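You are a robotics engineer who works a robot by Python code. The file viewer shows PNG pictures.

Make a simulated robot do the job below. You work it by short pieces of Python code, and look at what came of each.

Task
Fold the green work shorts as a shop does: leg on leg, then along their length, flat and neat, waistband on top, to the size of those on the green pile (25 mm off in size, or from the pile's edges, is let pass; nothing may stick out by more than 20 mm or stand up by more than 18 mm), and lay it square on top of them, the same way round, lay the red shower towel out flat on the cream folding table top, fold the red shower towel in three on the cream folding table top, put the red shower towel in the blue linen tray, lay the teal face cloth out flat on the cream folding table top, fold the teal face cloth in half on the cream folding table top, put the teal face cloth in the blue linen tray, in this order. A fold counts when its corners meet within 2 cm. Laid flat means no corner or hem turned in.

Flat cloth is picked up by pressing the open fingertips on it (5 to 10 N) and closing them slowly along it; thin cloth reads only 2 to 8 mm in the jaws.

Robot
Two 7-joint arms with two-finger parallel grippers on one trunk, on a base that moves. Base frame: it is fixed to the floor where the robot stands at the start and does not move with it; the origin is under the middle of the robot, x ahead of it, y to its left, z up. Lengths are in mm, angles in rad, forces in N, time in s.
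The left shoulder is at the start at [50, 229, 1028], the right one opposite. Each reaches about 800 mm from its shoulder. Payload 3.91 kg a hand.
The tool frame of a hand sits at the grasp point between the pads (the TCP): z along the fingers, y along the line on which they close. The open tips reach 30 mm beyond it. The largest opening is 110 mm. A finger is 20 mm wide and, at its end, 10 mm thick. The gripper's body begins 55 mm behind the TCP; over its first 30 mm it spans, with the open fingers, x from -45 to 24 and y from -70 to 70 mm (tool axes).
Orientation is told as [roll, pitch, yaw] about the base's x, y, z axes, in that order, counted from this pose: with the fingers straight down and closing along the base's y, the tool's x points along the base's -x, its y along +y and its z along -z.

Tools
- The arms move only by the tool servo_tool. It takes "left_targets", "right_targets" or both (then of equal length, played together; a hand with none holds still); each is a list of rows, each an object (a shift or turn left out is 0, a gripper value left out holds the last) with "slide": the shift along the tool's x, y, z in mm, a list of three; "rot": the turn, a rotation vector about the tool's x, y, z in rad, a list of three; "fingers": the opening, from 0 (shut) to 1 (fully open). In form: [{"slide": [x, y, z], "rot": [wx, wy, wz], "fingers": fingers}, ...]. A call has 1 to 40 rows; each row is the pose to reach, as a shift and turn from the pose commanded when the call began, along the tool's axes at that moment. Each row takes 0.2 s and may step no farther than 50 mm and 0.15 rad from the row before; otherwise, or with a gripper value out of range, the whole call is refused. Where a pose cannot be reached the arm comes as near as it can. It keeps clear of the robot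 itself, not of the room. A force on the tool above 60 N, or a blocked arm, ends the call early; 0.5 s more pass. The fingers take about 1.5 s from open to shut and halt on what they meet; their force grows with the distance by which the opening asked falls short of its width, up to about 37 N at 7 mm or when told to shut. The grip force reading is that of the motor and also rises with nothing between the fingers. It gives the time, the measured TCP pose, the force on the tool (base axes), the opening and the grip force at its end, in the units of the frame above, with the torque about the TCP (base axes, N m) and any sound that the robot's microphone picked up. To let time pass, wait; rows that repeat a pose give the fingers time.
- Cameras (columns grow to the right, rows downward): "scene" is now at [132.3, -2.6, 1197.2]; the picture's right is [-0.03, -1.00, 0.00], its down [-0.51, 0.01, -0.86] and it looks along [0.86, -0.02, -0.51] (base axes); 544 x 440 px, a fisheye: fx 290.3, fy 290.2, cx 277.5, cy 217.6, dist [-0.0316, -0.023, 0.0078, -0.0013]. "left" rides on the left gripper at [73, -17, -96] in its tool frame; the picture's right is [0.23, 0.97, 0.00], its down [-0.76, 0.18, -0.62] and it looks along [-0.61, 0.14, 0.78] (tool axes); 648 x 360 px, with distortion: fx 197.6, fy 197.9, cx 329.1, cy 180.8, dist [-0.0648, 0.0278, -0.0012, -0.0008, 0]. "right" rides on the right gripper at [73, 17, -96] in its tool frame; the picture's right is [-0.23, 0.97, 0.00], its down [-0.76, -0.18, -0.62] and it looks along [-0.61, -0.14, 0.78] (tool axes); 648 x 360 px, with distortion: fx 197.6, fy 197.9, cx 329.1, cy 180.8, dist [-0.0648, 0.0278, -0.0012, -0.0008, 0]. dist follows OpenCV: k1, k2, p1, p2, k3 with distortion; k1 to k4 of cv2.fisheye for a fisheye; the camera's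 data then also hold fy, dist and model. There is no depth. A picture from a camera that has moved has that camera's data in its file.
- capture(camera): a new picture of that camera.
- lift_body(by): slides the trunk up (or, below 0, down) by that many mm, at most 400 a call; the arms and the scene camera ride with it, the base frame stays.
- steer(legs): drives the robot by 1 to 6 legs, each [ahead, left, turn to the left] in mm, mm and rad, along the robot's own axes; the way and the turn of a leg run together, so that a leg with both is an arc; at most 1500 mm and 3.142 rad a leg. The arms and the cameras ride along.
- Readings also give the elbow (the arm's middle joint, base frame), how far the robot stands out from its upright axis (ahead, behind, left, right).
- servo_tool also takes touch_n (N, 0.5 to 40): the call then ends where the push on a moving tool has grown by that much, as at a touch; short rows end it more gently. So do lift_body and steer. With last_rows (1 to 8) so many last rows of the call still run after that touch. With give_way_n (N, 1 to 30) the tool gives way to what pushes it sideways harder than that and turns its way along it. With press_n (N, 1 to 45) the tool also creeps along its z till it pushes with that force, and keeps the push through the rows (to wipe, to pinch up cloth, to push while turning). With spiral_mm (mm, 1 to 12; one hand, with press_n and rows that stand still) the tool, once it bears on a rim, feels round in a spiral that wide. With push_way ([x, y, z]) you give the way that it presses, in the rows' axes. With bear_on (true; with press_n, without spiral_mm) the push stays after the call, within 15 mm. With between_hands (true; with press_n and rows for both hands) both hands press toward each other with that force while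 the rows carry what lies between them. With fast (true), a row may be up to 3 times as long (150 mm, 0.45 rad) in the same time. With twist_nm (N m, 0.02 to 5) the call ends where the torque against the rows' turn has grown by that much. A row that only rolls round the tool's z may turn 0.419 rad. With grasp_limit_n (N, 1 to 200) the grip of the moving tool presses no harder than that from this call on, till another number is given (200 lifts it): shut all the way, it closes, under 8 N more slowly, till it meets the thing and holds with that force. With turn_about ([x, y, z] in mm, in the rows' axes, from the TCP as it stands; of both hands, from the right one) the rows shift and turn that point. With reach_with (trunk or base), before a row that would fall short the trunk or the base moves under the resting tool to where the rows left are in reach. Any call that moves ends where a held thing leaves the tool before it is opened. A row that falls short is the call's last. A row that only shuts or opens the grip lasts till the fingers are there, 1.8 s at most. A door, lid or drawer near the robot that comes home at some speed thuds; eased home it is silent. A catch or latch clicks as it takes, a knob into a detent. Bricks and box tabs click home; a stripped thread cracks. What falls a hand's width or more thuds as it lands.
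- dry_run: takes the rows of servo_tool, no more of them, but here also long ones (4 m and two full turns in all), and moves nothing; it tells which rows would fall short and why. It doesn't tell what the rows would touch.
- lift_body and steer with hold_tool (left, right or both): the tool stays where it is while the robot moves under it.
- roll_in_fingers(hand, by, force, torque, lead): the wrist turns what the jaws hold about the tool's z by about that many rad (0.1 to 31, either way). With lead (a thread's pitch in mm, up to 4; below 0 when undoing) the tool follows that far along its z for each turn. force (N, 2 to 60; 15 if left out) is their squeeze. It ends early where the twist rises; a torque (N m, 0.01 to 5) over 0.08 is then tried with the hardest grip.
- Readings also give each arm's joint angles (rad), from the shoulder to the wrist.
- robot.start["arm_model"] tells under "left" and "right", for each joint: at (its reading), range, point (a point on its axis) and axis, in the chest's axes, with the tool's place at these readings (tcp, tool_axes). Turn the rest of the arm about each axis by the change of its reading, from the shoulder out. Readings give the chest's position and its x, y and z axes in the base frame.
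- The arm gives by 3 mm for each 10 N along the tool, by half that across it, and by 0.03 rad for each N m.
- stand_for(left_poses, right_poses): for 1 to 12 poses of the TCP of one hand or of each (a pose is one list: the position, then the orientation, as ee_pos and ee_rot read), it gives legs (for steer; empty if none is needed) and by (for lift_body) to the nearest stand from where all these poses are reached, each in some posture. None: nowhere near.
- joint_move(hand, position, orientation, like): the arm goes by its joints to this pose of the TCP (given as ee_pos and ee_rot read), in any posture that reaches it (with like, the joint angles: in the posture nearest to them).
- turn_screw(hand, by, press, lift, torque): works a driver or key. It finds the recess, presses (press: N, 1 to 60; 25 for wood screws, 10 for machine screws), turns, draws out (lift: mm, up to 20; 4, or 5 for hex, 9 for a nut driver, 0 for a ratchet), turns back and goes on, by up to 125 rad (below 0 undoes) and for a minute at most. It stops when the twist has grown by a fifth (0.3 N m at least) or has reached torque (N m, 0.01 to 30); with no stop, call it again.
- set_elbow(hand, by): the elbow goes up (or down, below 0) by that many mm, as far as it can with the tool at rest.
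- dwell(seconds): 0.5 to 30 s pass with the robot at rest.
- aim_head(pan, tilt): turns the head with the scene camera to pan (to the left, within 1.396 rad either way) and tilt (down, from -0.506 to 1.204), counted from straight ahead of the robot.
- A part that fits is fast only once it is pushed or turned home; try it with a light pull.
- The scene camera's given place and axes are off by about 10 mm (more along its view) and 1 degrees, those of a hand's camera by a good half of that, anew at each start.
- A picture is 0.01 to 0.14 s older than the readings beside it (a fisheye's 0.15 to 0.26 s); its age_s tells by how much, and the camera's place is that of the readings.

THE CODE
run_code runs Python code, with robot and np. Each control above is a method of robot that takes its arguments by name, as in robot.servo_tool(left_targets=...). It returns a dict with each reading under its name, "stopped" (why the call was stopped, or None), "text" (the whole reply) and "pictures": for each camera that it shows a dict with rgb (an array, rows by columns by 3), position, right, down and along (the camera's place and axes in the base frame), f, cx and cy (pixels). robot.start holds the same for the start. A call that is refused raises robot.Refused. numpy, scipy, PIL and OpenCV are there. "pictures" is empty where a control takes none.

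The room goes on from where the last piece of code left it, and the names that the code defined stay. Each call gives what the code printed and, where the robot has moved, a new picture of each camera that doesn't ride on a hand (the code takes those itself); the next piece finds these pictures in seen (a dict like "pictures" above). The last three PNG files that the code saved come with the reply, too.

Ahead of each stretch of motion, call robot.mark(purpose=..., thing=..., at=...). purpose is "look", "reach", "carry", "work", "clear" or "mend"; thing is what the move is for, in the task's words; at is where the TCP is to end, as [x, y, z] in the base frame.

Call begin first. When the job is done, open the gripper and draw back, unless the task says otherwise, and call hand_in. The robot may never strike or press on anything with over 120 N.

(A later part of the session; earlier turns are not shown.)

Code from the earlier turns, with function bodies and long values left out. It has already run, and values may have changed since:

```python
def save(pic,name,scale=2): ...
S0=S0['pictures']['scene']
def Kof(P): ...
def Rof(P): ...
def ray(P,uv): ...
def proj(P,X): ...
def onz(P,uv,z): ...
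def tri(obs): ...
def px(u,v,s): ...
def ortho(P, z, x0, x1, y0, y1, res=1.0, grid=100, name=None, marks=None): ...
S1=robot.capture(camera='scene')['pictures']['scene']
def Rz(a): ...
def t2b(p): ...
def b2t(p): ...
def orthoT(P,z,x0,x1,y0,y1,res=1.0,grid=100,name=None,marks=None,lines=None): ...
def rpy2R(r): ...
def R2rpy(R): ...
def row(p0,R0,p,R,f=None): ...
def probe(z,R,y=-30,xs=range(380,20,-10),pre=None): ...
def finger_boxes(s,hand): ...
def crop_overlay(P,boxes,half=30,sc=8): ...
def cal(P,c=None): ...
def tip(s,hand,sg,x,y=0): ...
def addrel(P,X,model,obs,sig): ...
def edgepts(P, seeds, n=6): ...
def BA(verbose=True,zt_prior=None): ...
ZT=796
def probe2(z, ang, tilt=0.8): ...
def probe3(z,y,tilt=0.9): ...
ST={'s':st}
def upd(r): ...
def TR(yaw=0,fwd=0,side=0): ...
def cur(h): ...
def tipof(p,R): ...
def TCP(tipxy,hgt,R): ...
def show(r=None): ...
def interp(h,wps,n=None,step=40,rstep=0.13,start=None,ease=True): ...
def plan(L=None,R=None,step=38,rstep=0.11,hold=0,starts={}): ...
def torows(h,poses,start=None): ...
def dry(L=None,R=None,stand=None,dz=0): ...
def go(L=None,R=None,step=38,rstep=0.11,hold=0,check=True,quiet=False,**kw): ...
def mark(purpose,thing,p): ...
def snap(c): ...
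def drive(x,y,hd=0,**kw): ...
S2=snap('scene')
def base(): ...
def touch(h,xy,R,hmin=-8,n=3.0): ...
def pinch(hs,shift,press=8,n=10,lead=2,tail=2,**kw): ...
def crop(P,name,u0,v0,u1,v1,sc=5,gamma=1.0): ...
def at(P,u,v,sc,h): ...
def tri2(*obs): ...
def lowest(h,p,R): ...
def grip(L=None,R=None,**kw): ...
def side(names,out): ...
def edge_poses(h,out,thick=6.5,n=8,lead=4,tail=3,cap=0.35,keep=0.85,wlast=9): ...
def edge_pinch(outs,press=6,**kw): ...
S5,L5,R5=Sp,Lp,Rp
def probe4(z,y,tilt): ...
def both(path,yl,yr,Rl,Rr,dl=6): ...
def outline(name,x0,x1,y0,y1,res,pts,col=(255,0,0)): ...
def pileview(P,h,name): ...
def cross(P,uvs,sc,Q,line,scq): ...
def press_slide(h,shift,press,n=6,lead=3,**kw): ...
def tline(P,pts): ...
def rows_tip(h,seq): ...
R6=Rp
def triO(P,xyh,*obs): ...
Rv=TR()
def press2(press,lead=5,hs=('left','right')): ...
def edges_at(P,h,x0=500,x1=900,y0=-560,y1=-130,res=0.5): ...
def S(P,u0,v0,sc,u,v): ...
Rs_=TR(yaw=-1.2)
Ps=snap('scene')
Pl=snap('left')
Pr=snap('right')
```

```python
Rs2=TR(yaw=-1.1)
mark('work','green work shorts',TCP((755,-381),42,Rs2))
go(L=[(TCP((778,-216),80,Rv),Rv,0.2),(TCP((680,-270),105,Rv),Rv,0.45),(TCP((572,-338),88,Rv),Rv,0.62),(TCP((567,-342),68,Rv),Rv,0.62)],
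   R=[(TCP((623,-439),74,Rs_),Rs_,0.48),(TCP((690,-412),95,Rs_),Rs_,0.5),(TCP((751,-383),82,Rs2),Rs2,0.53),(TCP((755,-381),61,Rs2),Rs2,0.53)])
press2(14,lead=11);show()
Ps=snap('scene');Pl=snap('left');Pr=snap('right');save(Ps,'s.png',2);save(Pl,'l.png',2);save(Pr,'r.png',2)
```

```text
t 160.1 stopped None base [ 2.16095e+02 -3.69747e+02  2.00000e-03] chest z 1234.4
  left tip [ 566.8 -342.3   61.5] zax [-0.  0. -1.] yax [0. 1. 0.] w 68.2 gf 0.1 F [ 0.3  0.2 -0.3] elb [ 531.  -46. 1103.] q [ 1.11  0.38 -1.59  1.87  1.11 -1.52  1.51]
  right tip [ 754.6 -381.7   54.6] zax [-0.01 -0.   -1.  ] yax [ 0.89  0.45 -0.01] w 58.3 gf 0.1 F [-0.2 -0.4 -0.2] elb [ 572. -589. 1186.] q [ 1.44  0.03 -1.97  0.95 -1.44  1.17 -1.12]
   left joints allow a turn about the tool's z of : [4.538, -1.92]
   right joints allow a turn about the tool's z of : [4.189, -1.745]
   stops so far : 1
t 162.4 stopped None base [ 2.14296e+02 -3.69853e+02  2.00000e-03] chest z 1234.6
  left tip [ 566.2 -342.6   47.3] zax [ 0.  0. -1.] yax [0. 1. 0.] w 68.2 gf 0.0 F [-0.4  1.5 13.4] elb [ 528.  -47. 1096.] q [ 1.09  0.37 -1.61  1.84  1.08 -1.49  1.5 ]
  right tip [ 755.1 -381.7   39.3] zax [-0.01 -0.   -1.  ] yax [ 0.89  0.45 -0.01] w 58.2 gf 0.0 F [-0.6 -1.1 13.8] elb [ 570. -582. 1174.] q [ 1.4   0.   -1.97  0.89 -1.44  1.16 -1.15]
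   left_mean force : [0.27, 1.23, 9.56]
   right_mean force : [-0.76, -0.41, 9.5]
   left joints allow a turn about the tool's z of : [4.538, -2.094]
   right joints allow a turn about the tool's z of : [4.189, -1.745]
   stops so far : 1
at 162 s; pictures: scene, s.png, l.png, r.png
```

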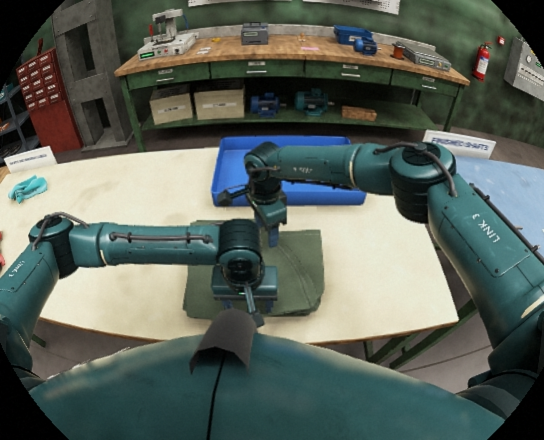

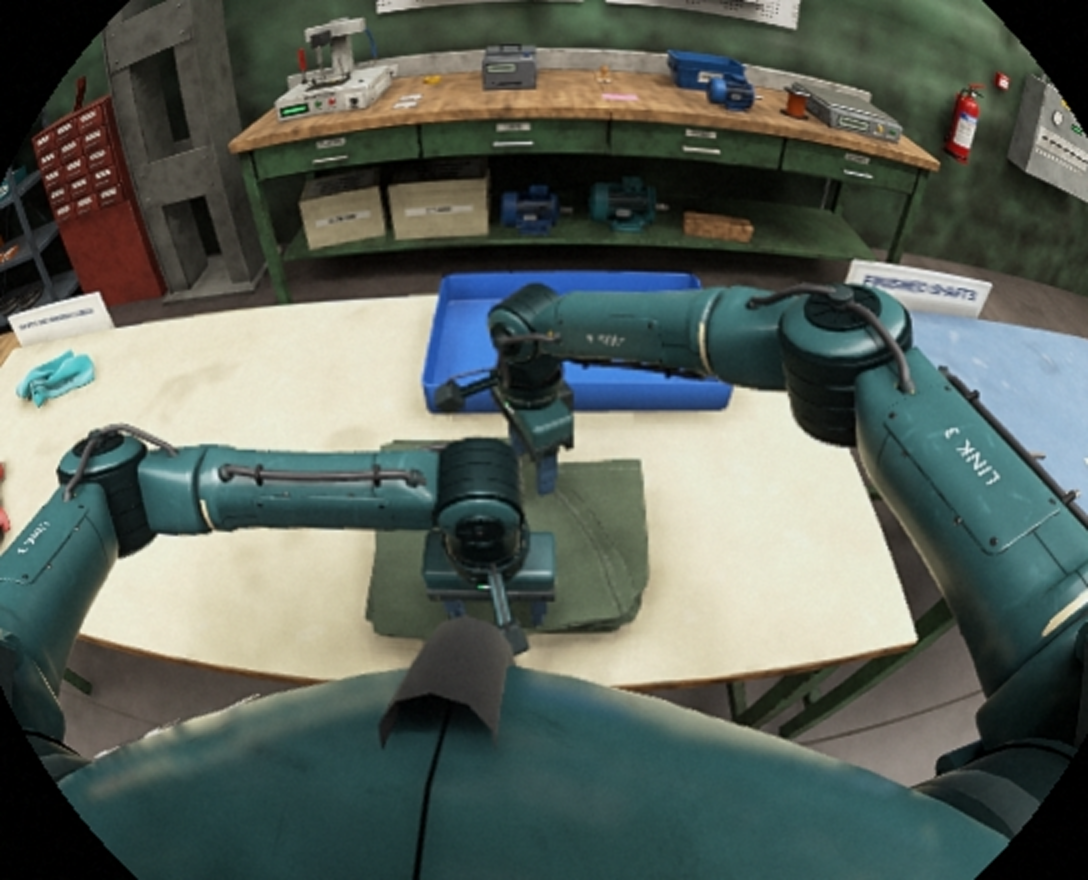

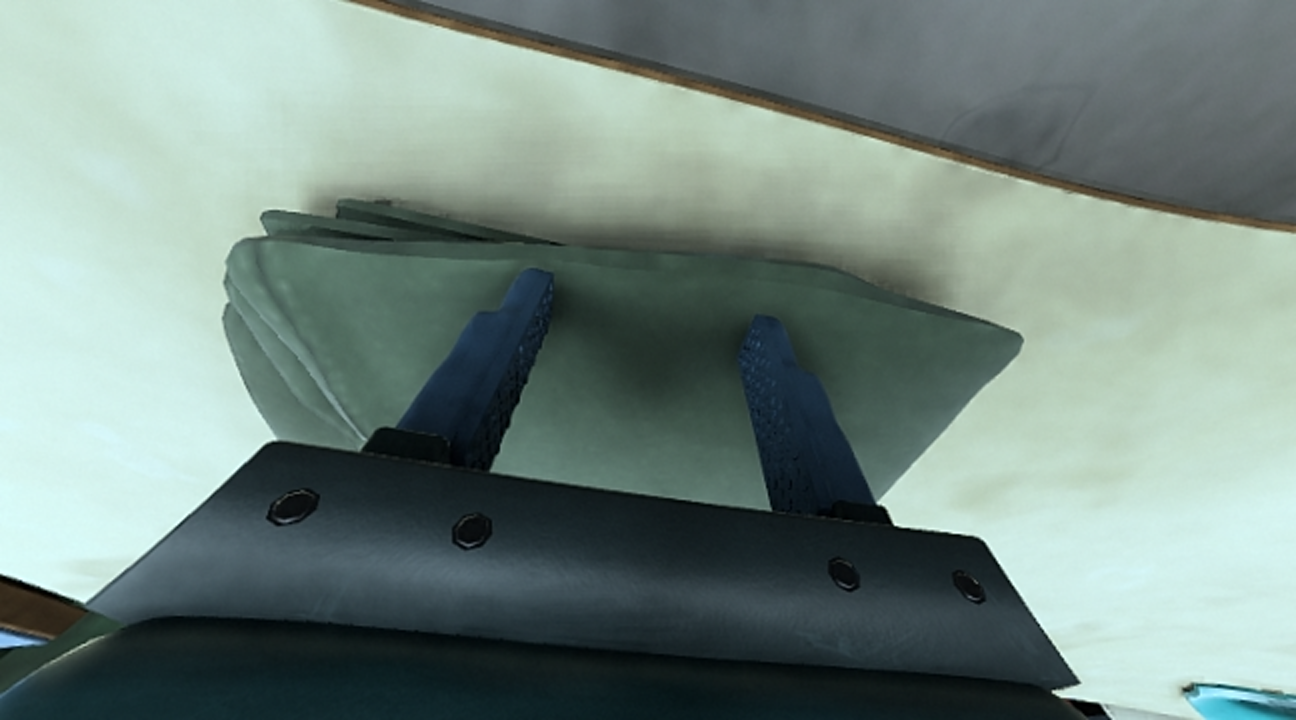

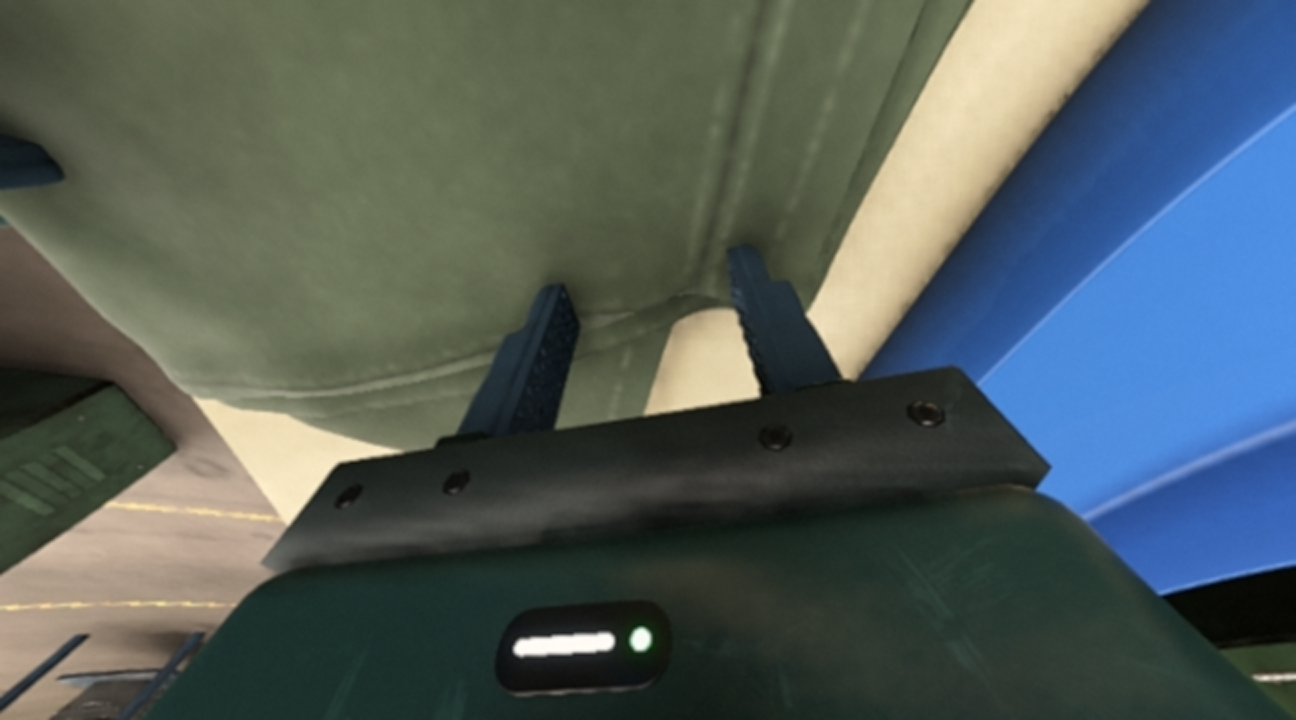

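```python
pileview(Pr,37,'r.png')
mark('clear','green work shorts',TCP((620,-590),170,Rv))
go(L=[(TCP((567,-341),85,Rv),Rv,0.62),(TCP((590,-250),150,Rv),Rv,0.5),(TCP((620,-120),170,Rv),Rv,0.4)],
   R=[(TCP((754,-382),78,Rs2),Rs2,0.53),(TCP((700,-470),145,Rs2),TR(yaw=-0.65),0.45),(TCP((620,-590),170,Rv),Rv,0.4)])
Ps=snap('scene');Pl=snap('left');Pr=snap('right');pileview(Ps,42,'a.png');pileview(Pl,42,'b.png');side(['a.png','b.png'],'s.png');pileview(Pr,42,'l.png')
```

```text
t 165.3 stopped None base [ 2.16634e+02 -3.69738e+02  2.00000e-03] chest z 1233.6
  left tip [ 621.1 -119.2  163.3] zax [-0.01 -0.   -1.  ] yax [-0.  1. -0.] w 44.2 gf 0.1 F [ 0.1  0.4 -0.1] elb [ 434.  115. 1182.] q [ 1.25  1.03 -1.36  2.01  1.4  -1.58  0.96]
  right tip [ 620.3 -590.9  161.8] zax [ 0.01  0.01 -1.  ] yax [-0.01  1.    0.  ] w 45.4 gf 0.0 F [-0.3 -0.   0.2] elb [ 465. -835. 1269.] q [ 1.79  0.92 -2.02  2.03 -1.58  1.25 -2.07]
   left joints allow a turn about the tool's z of : [3.84, -2.094]
   right joints allow a turn about the tool's z of : [5.061, -0.873]
   stops so far : 1
at 165 s; pictures: scene, r.png, s.png, l.png
```

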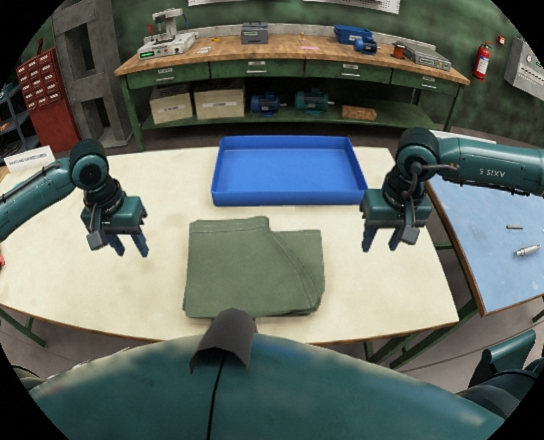

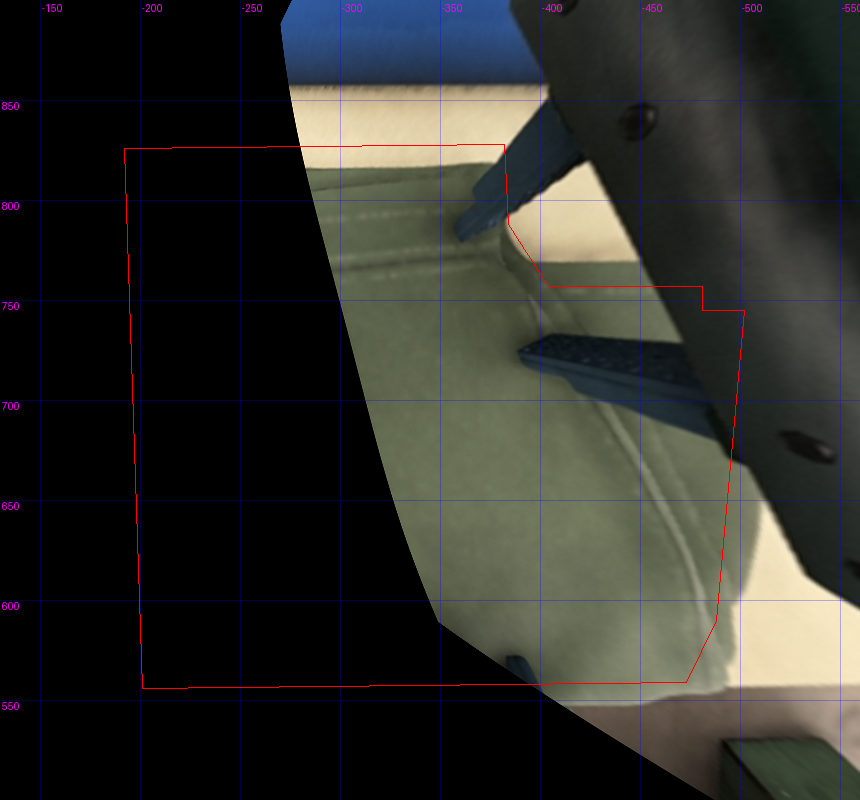

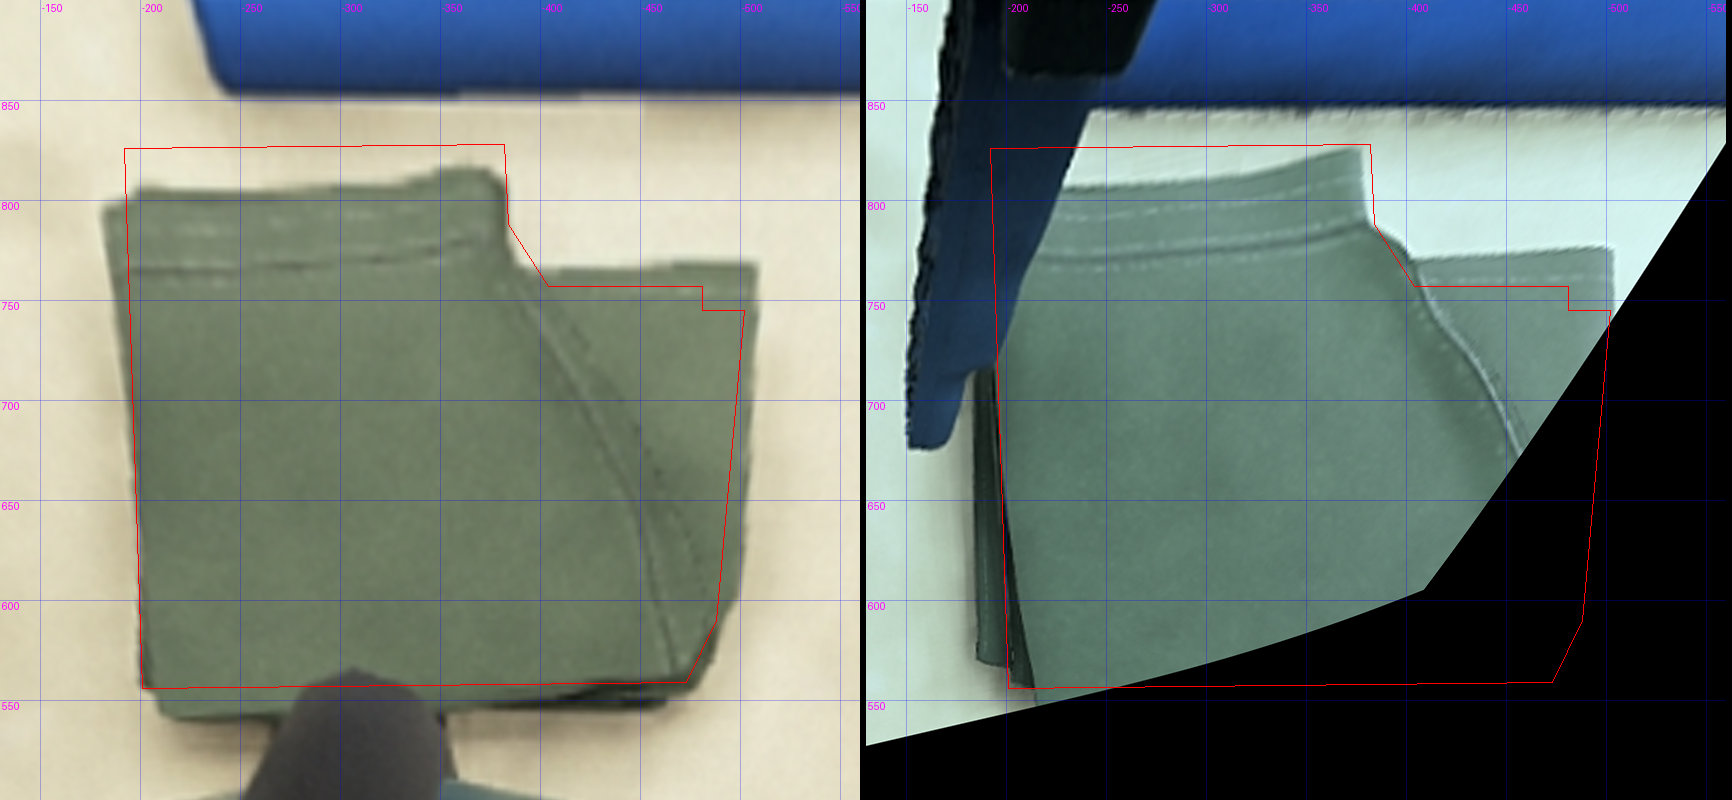

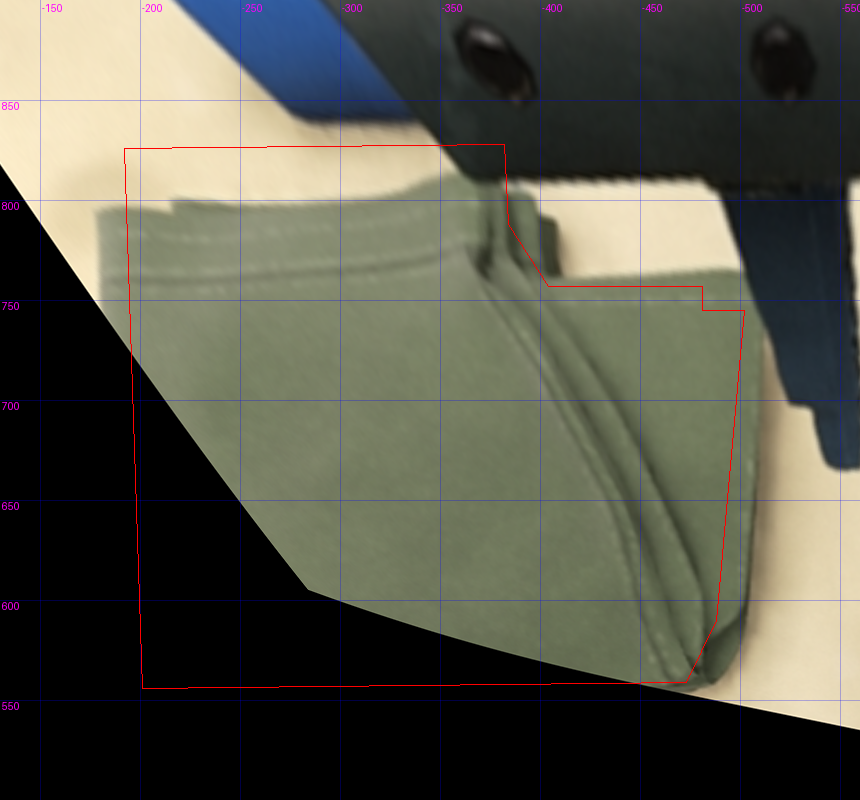

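```python
save(S0,'s.png',2);save(S1,'l.png',2);save(S2,'r.png',2)
```

```text
at 165 s; pictures: s.png, l.png, r.png
```

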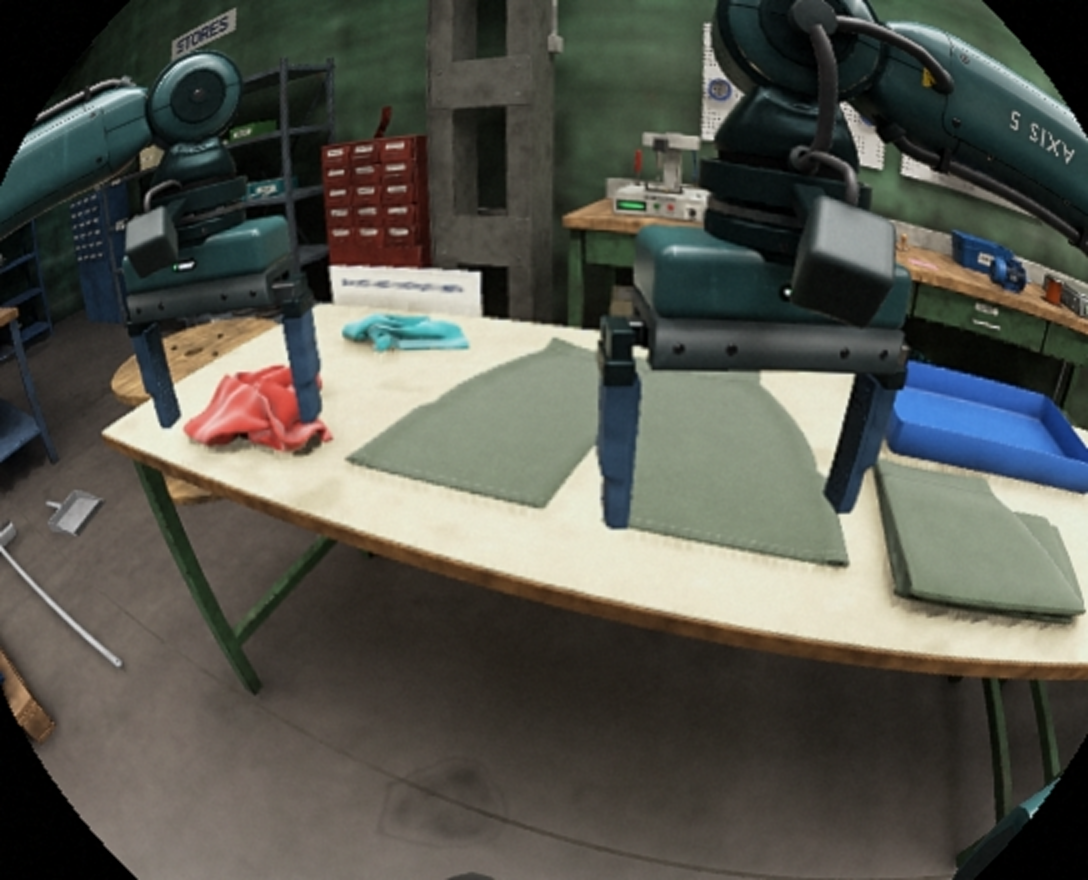

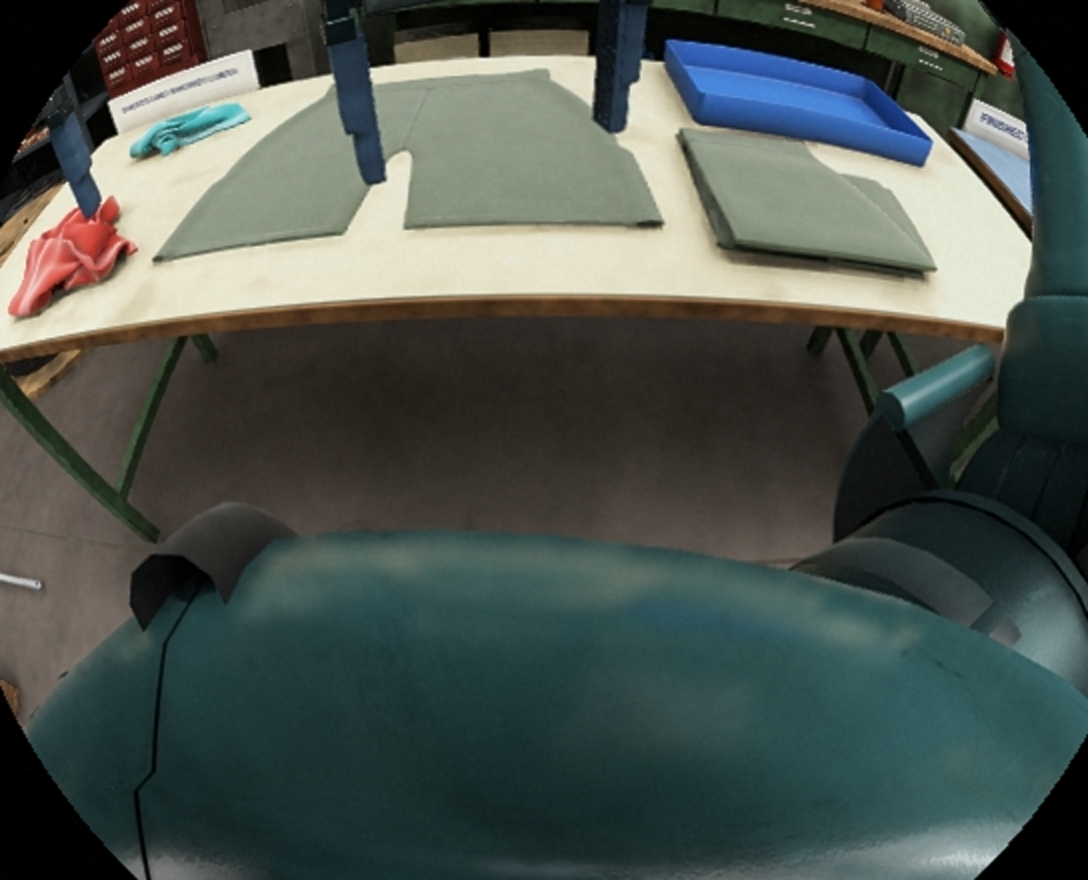

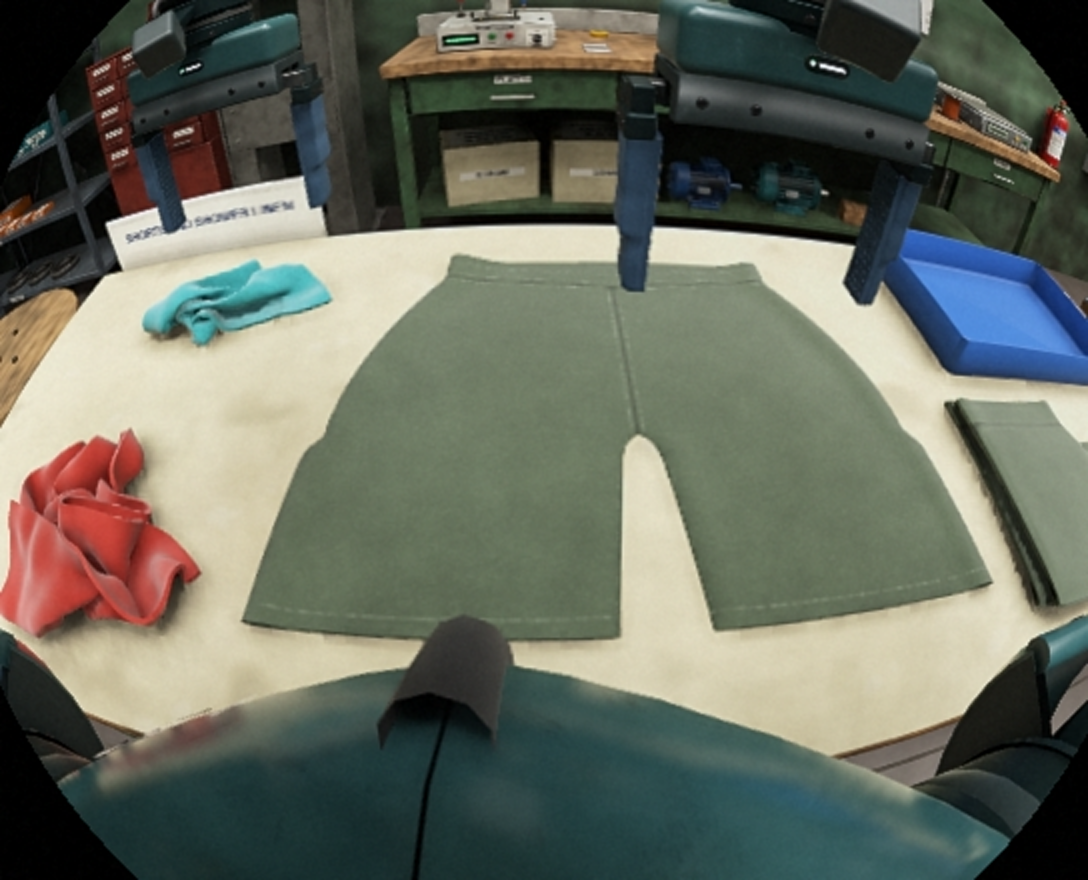

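```python
for n,u,v in(('broom end',120,663),('broom',5,555),('pallet',50,735),('pallet2',5,650),('leg',255,692),('dustpan',75,530)):
    print(n,at(S0,u,v,2,-ZT))
print({k:v for k,v in ST['s'].items() if 'stand' in k or 'axis' in k or 'out' in k})
print(ST['s']['text'][:1500])
```

```text
broom end [ 342.8 1481.5]
broom [ 273.7 2599.8]
pallet [ -40.1 1502.6]
pallet2 [   4.2 2015.7]
leg [ 535.8 1005.7]
dustpan [ 635.1 2321. ]
{"left joints allow a turn about the tool's z of": [3.84, -2.094], "right joints allow a turn about the tool's z of": [5.061, -0.873], 'stands out': [450.0, 300.0, 550.0, 530.0]}
time: 165.3
left_ee_pos: [526.6, -350.6, 989.3]
left_ee_rot: [-0.002, 0.009, -0.396]
left_force: [0.2, 0.3, -0.1]
left_ft_torque: [-0.03, 0.02, -0.01]
left_gripper_width: 44.2
left_gripper_force: 0.1
left_joint angles: [1.248, 1.035, -1.365, 2.011, 1.4, -1.578, 0.962]
left_elbow: [445.1, -62.0, 1181.8]
right_ee_pos: [342.5, -785.2, 987.8]
right_ee_rot: [0.005, -0.007, -0.393]
right_force: [-0.3, 0.1, 0.2]
right_ft_torque: [0.0, -0.04, 0.01]
right_gripper_width: 45.4
right_gripper_force: 0.0
right_joint angles: [1.787, 0.918, -2.021, 2.026, -1.578, 1.255, -2.068]
right_elbow: [105.1, -950.0, 1269.0]
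left joints allow a turn about the tool's z of: [3.84, -2.094]
right joints allow a turn about the tool's z of: [5.061, -0.873]
trunk travel left (down, up): [-454.0, 49.0]
robot x, y, heading: [54.0, -424.4, -0.396]
stands out: [450.0, 300.0, 550.0, 530.0]
chest position: [56.4, -424.8, 1233.6]
chest axes: [[0.921, -0.3895, -0.0001], [0.3895, 0.921, -0.0001], [0.0001, 0.0, 1.0]]
head pan, tilt: [0.0, 0.85]
stops so far: 1
at 165 s; pictures: none, as the robot has not moved
```

```python
mark('reach','red shower towel',TCP((620,860),165,Rv))
drive(216,610);show()
Ps=snap('scene');Pl=snap('left');Pr=snap('right');T0=(Ps,Pl,Pr)
save(Ps,'s.png',2);save(Pl,'l.png',2);save(Pr,'r.png',2)
```

```text
t 174.0 stopped None base [ 2.23269e+02  6.04481e+02 -1.10000e-02] chest z 1233.7
  left tip [629.9 850.9 163.2] zax [-0.01  0.   -1.  ] yax [0.01 1.   0.  ] w 44.2 gf 0.1 F [-0.1  0.4 -0.5] elb [ 447. 1087. 1182.] q [ 1.25  1.03 -1.36  2.01  1.4  -1.58  0.96]
  right tip [624.9 379.6 161.8] zax [ 0.01  0.   -1.  ] yax [0. 1. 0.] w 45.4 gf 0.1 F [-0.2  0.   0.1] elb [ 468.  137. 1268.] q [ 1.78  0.92 -2.02  2.02 -1.58  1.26 -2.07]
   stops so far : 1
at 174 s; pictures: scene, s.png, l.png, r.png
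```

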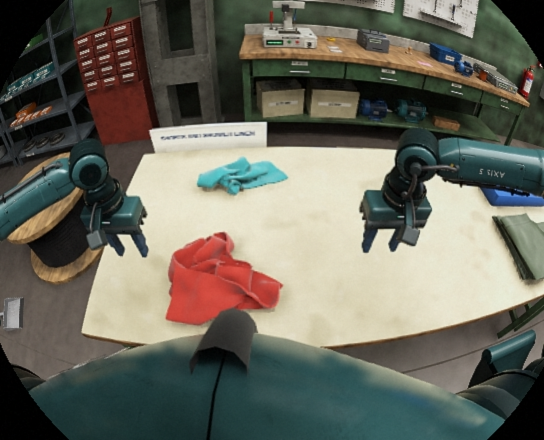

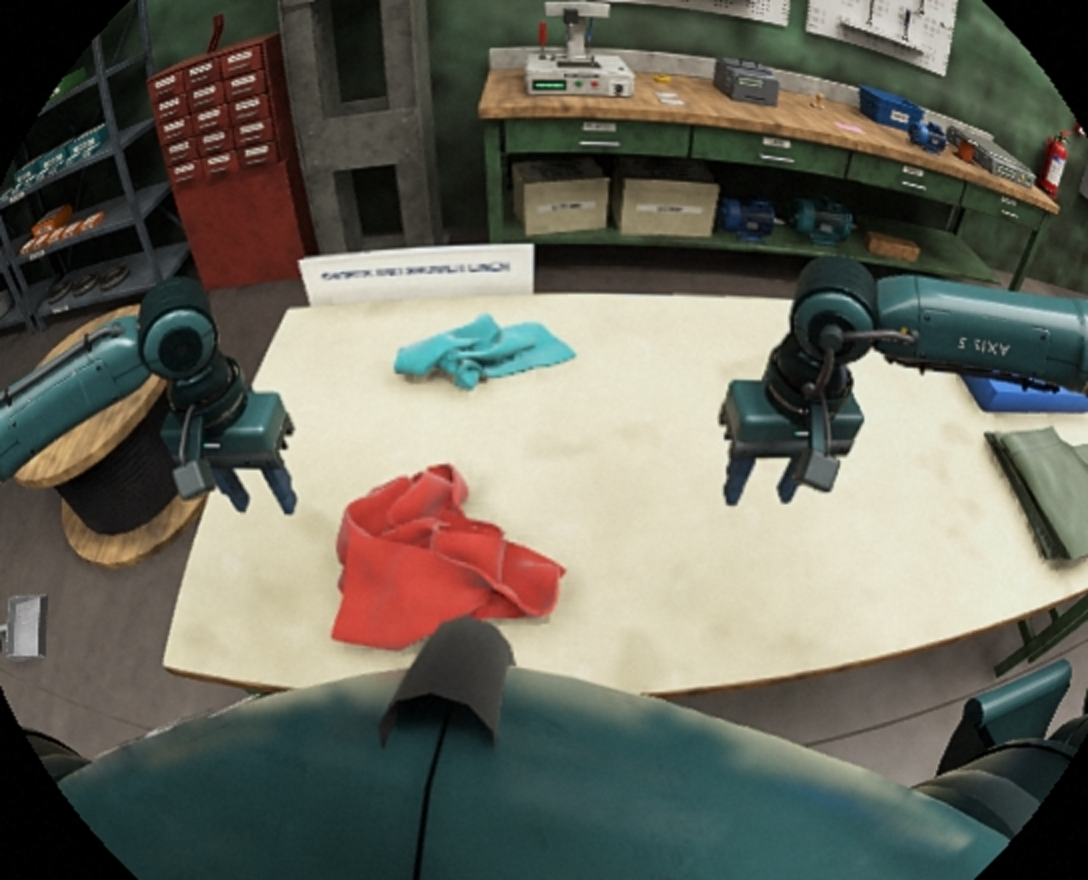

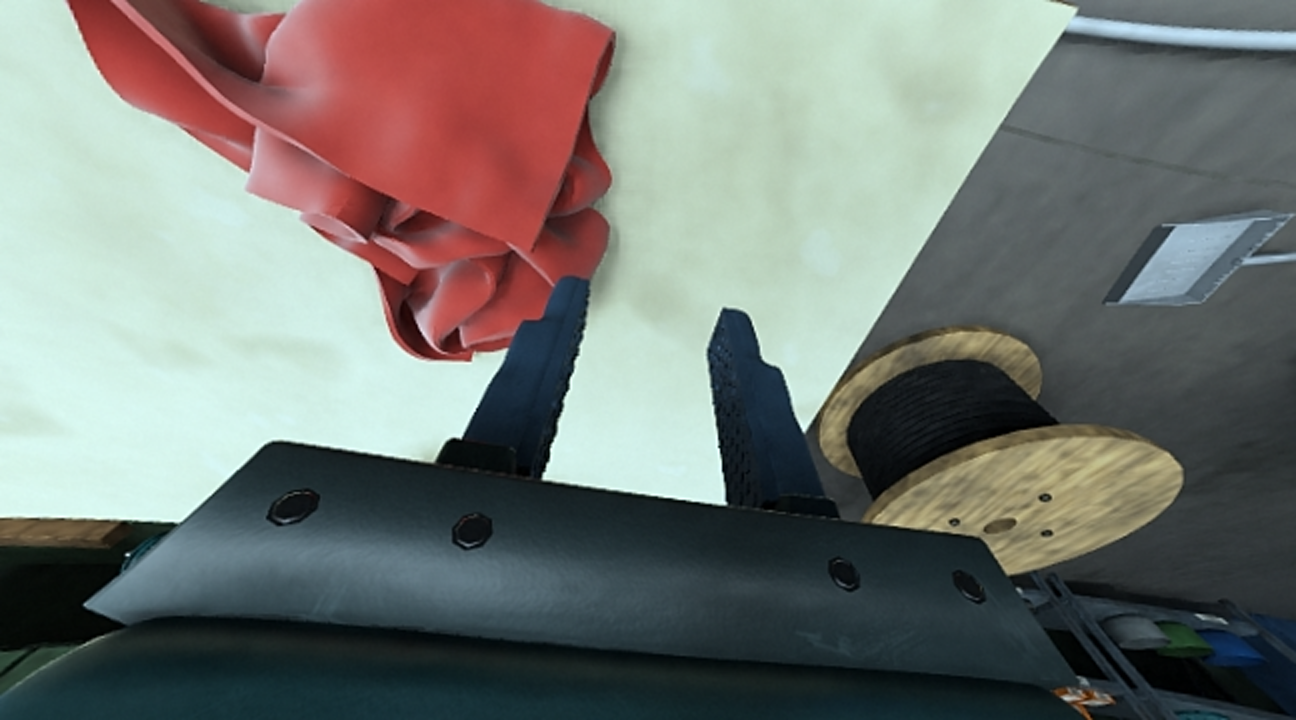

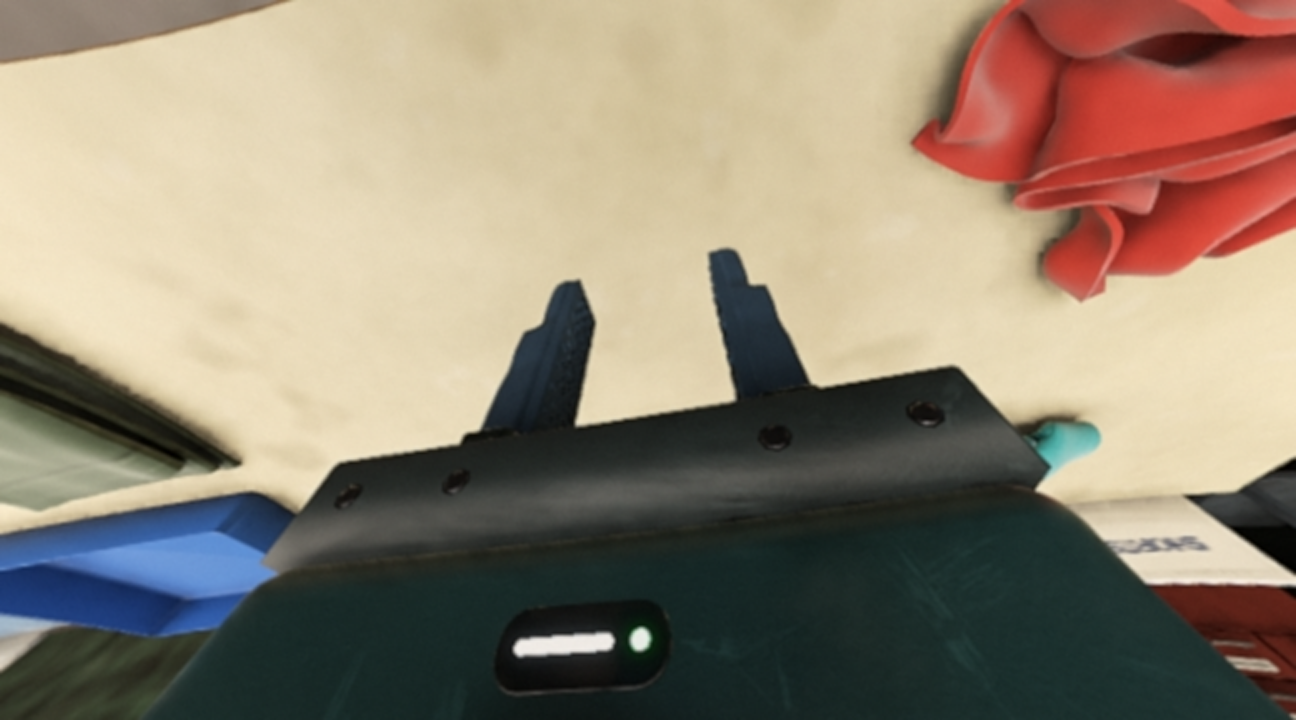

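```python
crop(Ps,'s.png',155,220,295,335,9,0.9)
crop(Pl,'l.png',20,0,320,195,5,0.9)
crop(Pr,'r.png',440,0,648,165,6,0.9)
```

```text
at 174 s; pictures: s.png, l.png, r.png
```

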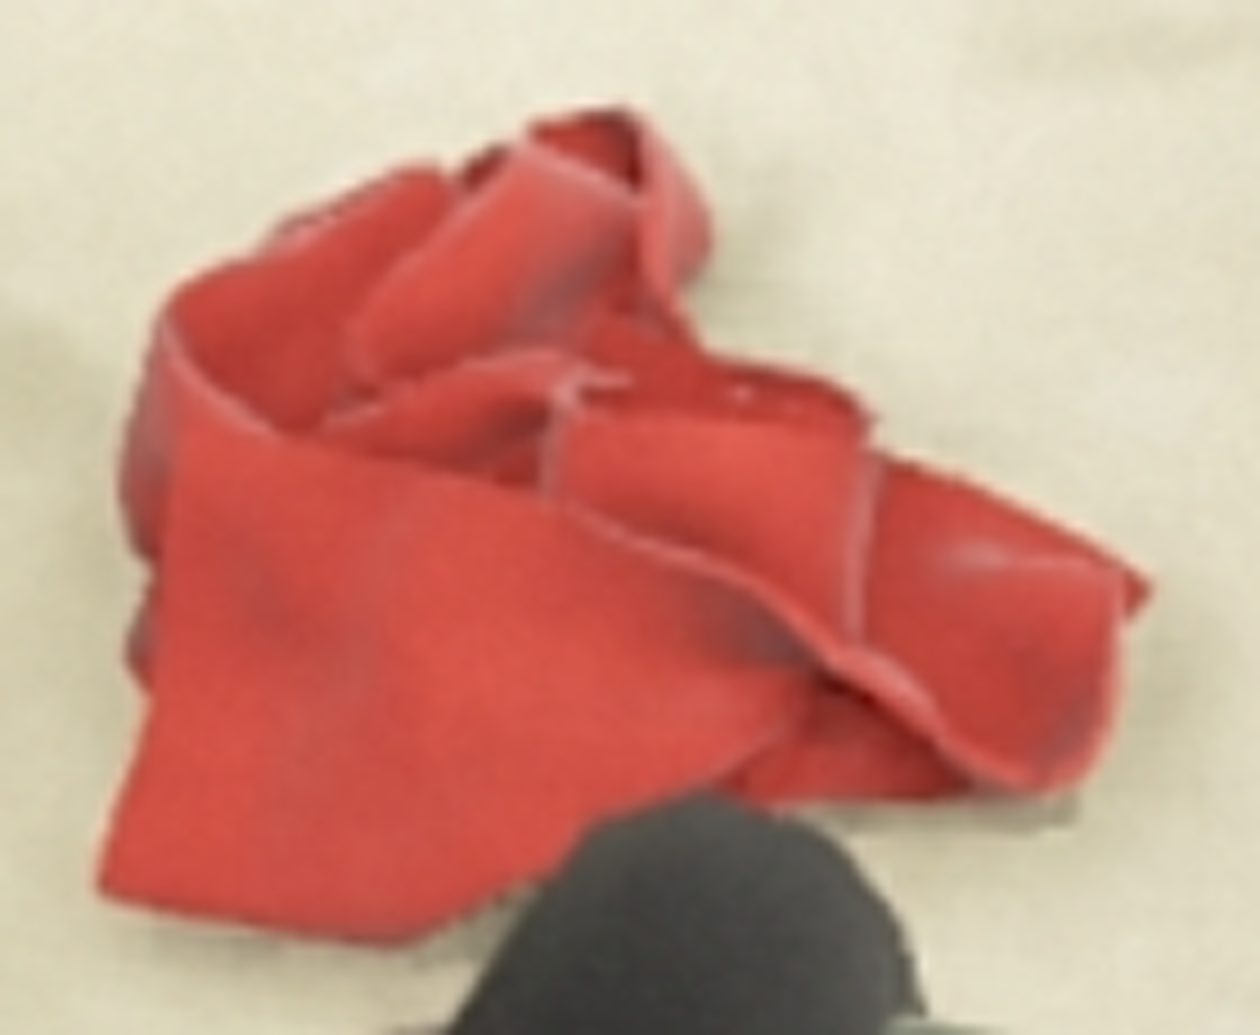

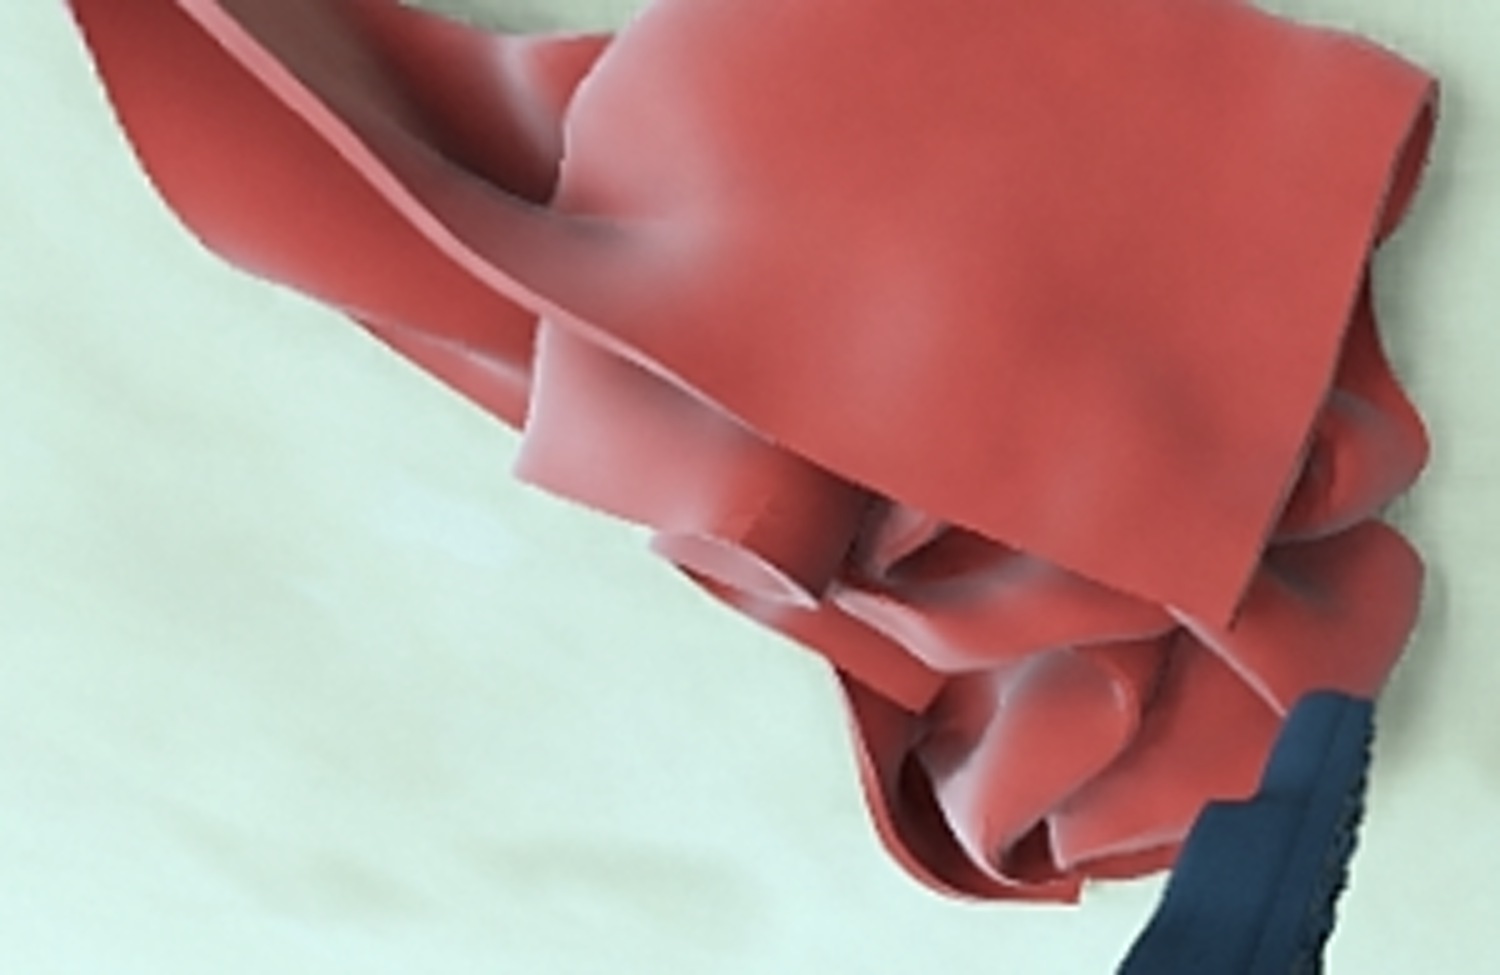

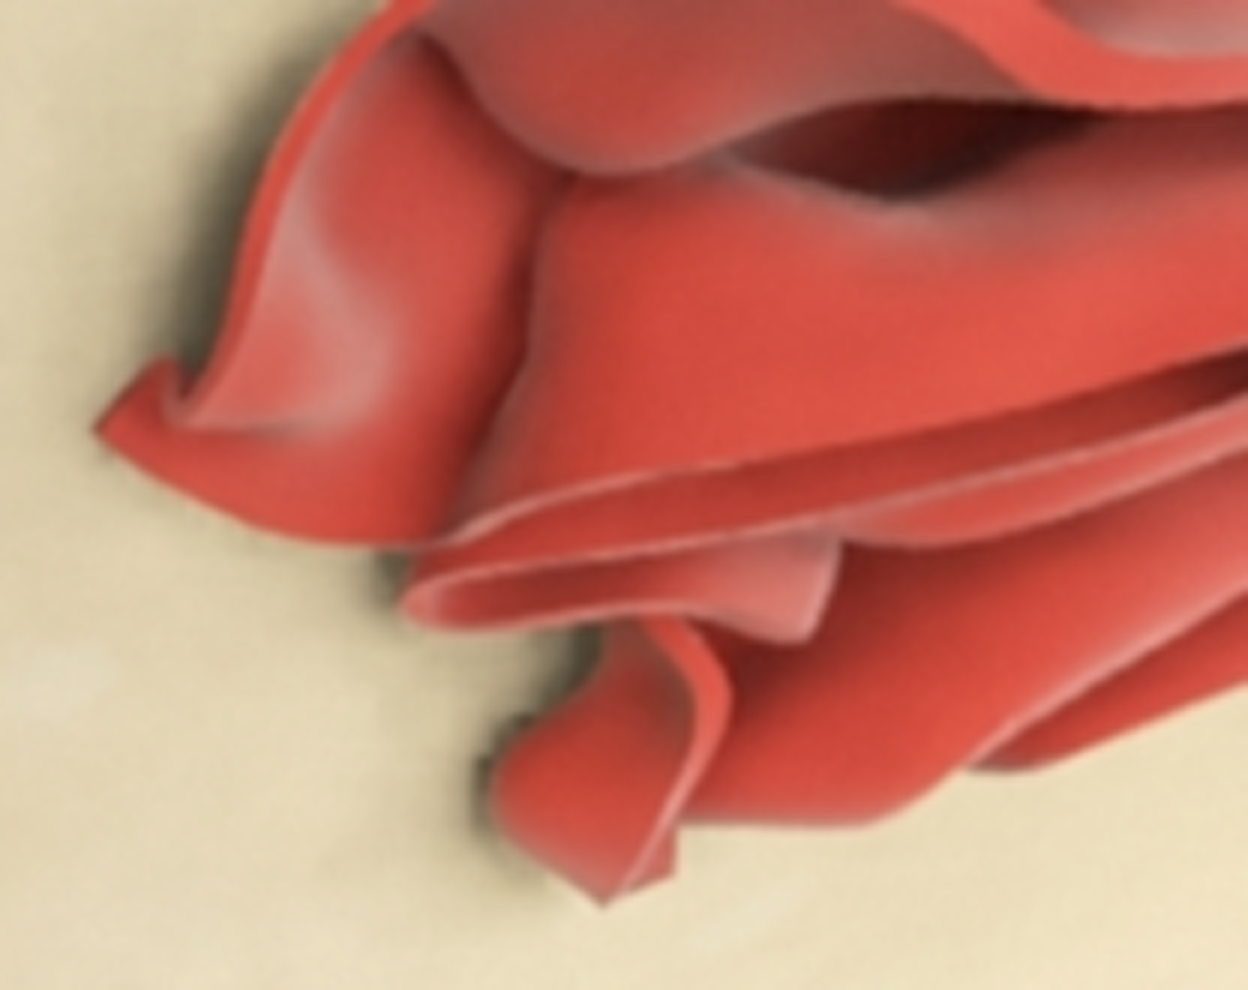

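```python
orthoT(cal(Ps),ZT+35,500,860,500,900,0.4,grid=50,name='s.png');orthoT(cal(Pl),ZT+35,500,860,500,900,0.4,grid=50,name='l.png');crop(S2,'r.png',0,205,115,330,8,0.9)
```

```text
Traceback (most recent call last):
  File "code88", line 1, in <module>
    orthoT(cal(Ps),ZT+35,500,860,500,900,0.4,grid=50,name='s.png');orthoT(cal(Pl),ZT+35,500,860,500,900,0.4,grid=50,name='l.png');crop(S2,'r.png',0,205,115,330,8,0.9)
    ~~~~~~^^^^^^^^^^^^^^^^^^^^^^^^^^^^^^^^^^^^^^^^^^^^^^^^^^^^^^^^
  File "code5", line 8, in orthoT
    Q=dict(P); Q['position']=b2t(P['position'])
                             ~~~^^^^^^^^^^^^^^^
  File "code5", line 6, in b2t
    def b2t(p): return (np.array(p,float)-T0)@Rz(TH)
                        ~~~~~~~~~~~~~~~~~^~~
TypeError: unsupported operand type(s) for -: 'float' and 'dict'
at 174 s; pictures: none, as the robot has not moved
```

```python
TW0=T0;T0=np.zeros(3);print(b2t([56.4,-424.8,1233.6]),b2t([526.6, -350.6, 989.3]))
orthoT(cal(Ps),ZT+35,500,860,500,900,0.4,grid=50,name='s.png');orthoT(cal(Pl),ZT+35,500,860,500,900,0.4,grid=50,name='l.png');crop(S2,'r.png',0,205,115,330,8,0.9)
print('top corner',tri2(S(Ps,155,220,9,180,415),S(Pl,20,0,5,1232,630)))
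print('right corner',tri2(S(Ps,155,220,9,1155,590),S(Pr,440,0,6,95,430)))
print('far corner',tri2(S(Ps,155,220,9,530,125),S(Pl,20,0,5,1080,903),S(Pr,440,0,6,675,872)))
print('near left fold',tri2(S(Ps,155,220,9,98,890),S(Pl,20,0,5,1435,80)))
print('mid corner?',tri2(S(Pl,20,0,5,920,712),S(Pr,440,0,6,810,640)))
```

```text
[ 216.63371059 -369.73752235 1233.6       ] [ 621.32383472 -119.09917048  989.3       ]
top corner (array([653.9, 790.2,  77. ]), [1.8, 1.8])
right corner (array([641.9, 555.8,   4. ]), [2.0, 2.0])
far corner (array([788.9, 727.3,  16.8]), [1.0, 4.5, 3.8])
near left fold (array([552.1, 813.7,  18.4]), [1.6, 1.6])
mid corner? (array([711.6, 697.9,  39.1]), [3.4, 3.4])
at 174 s; pictures: s.png, l.png, r.png
```

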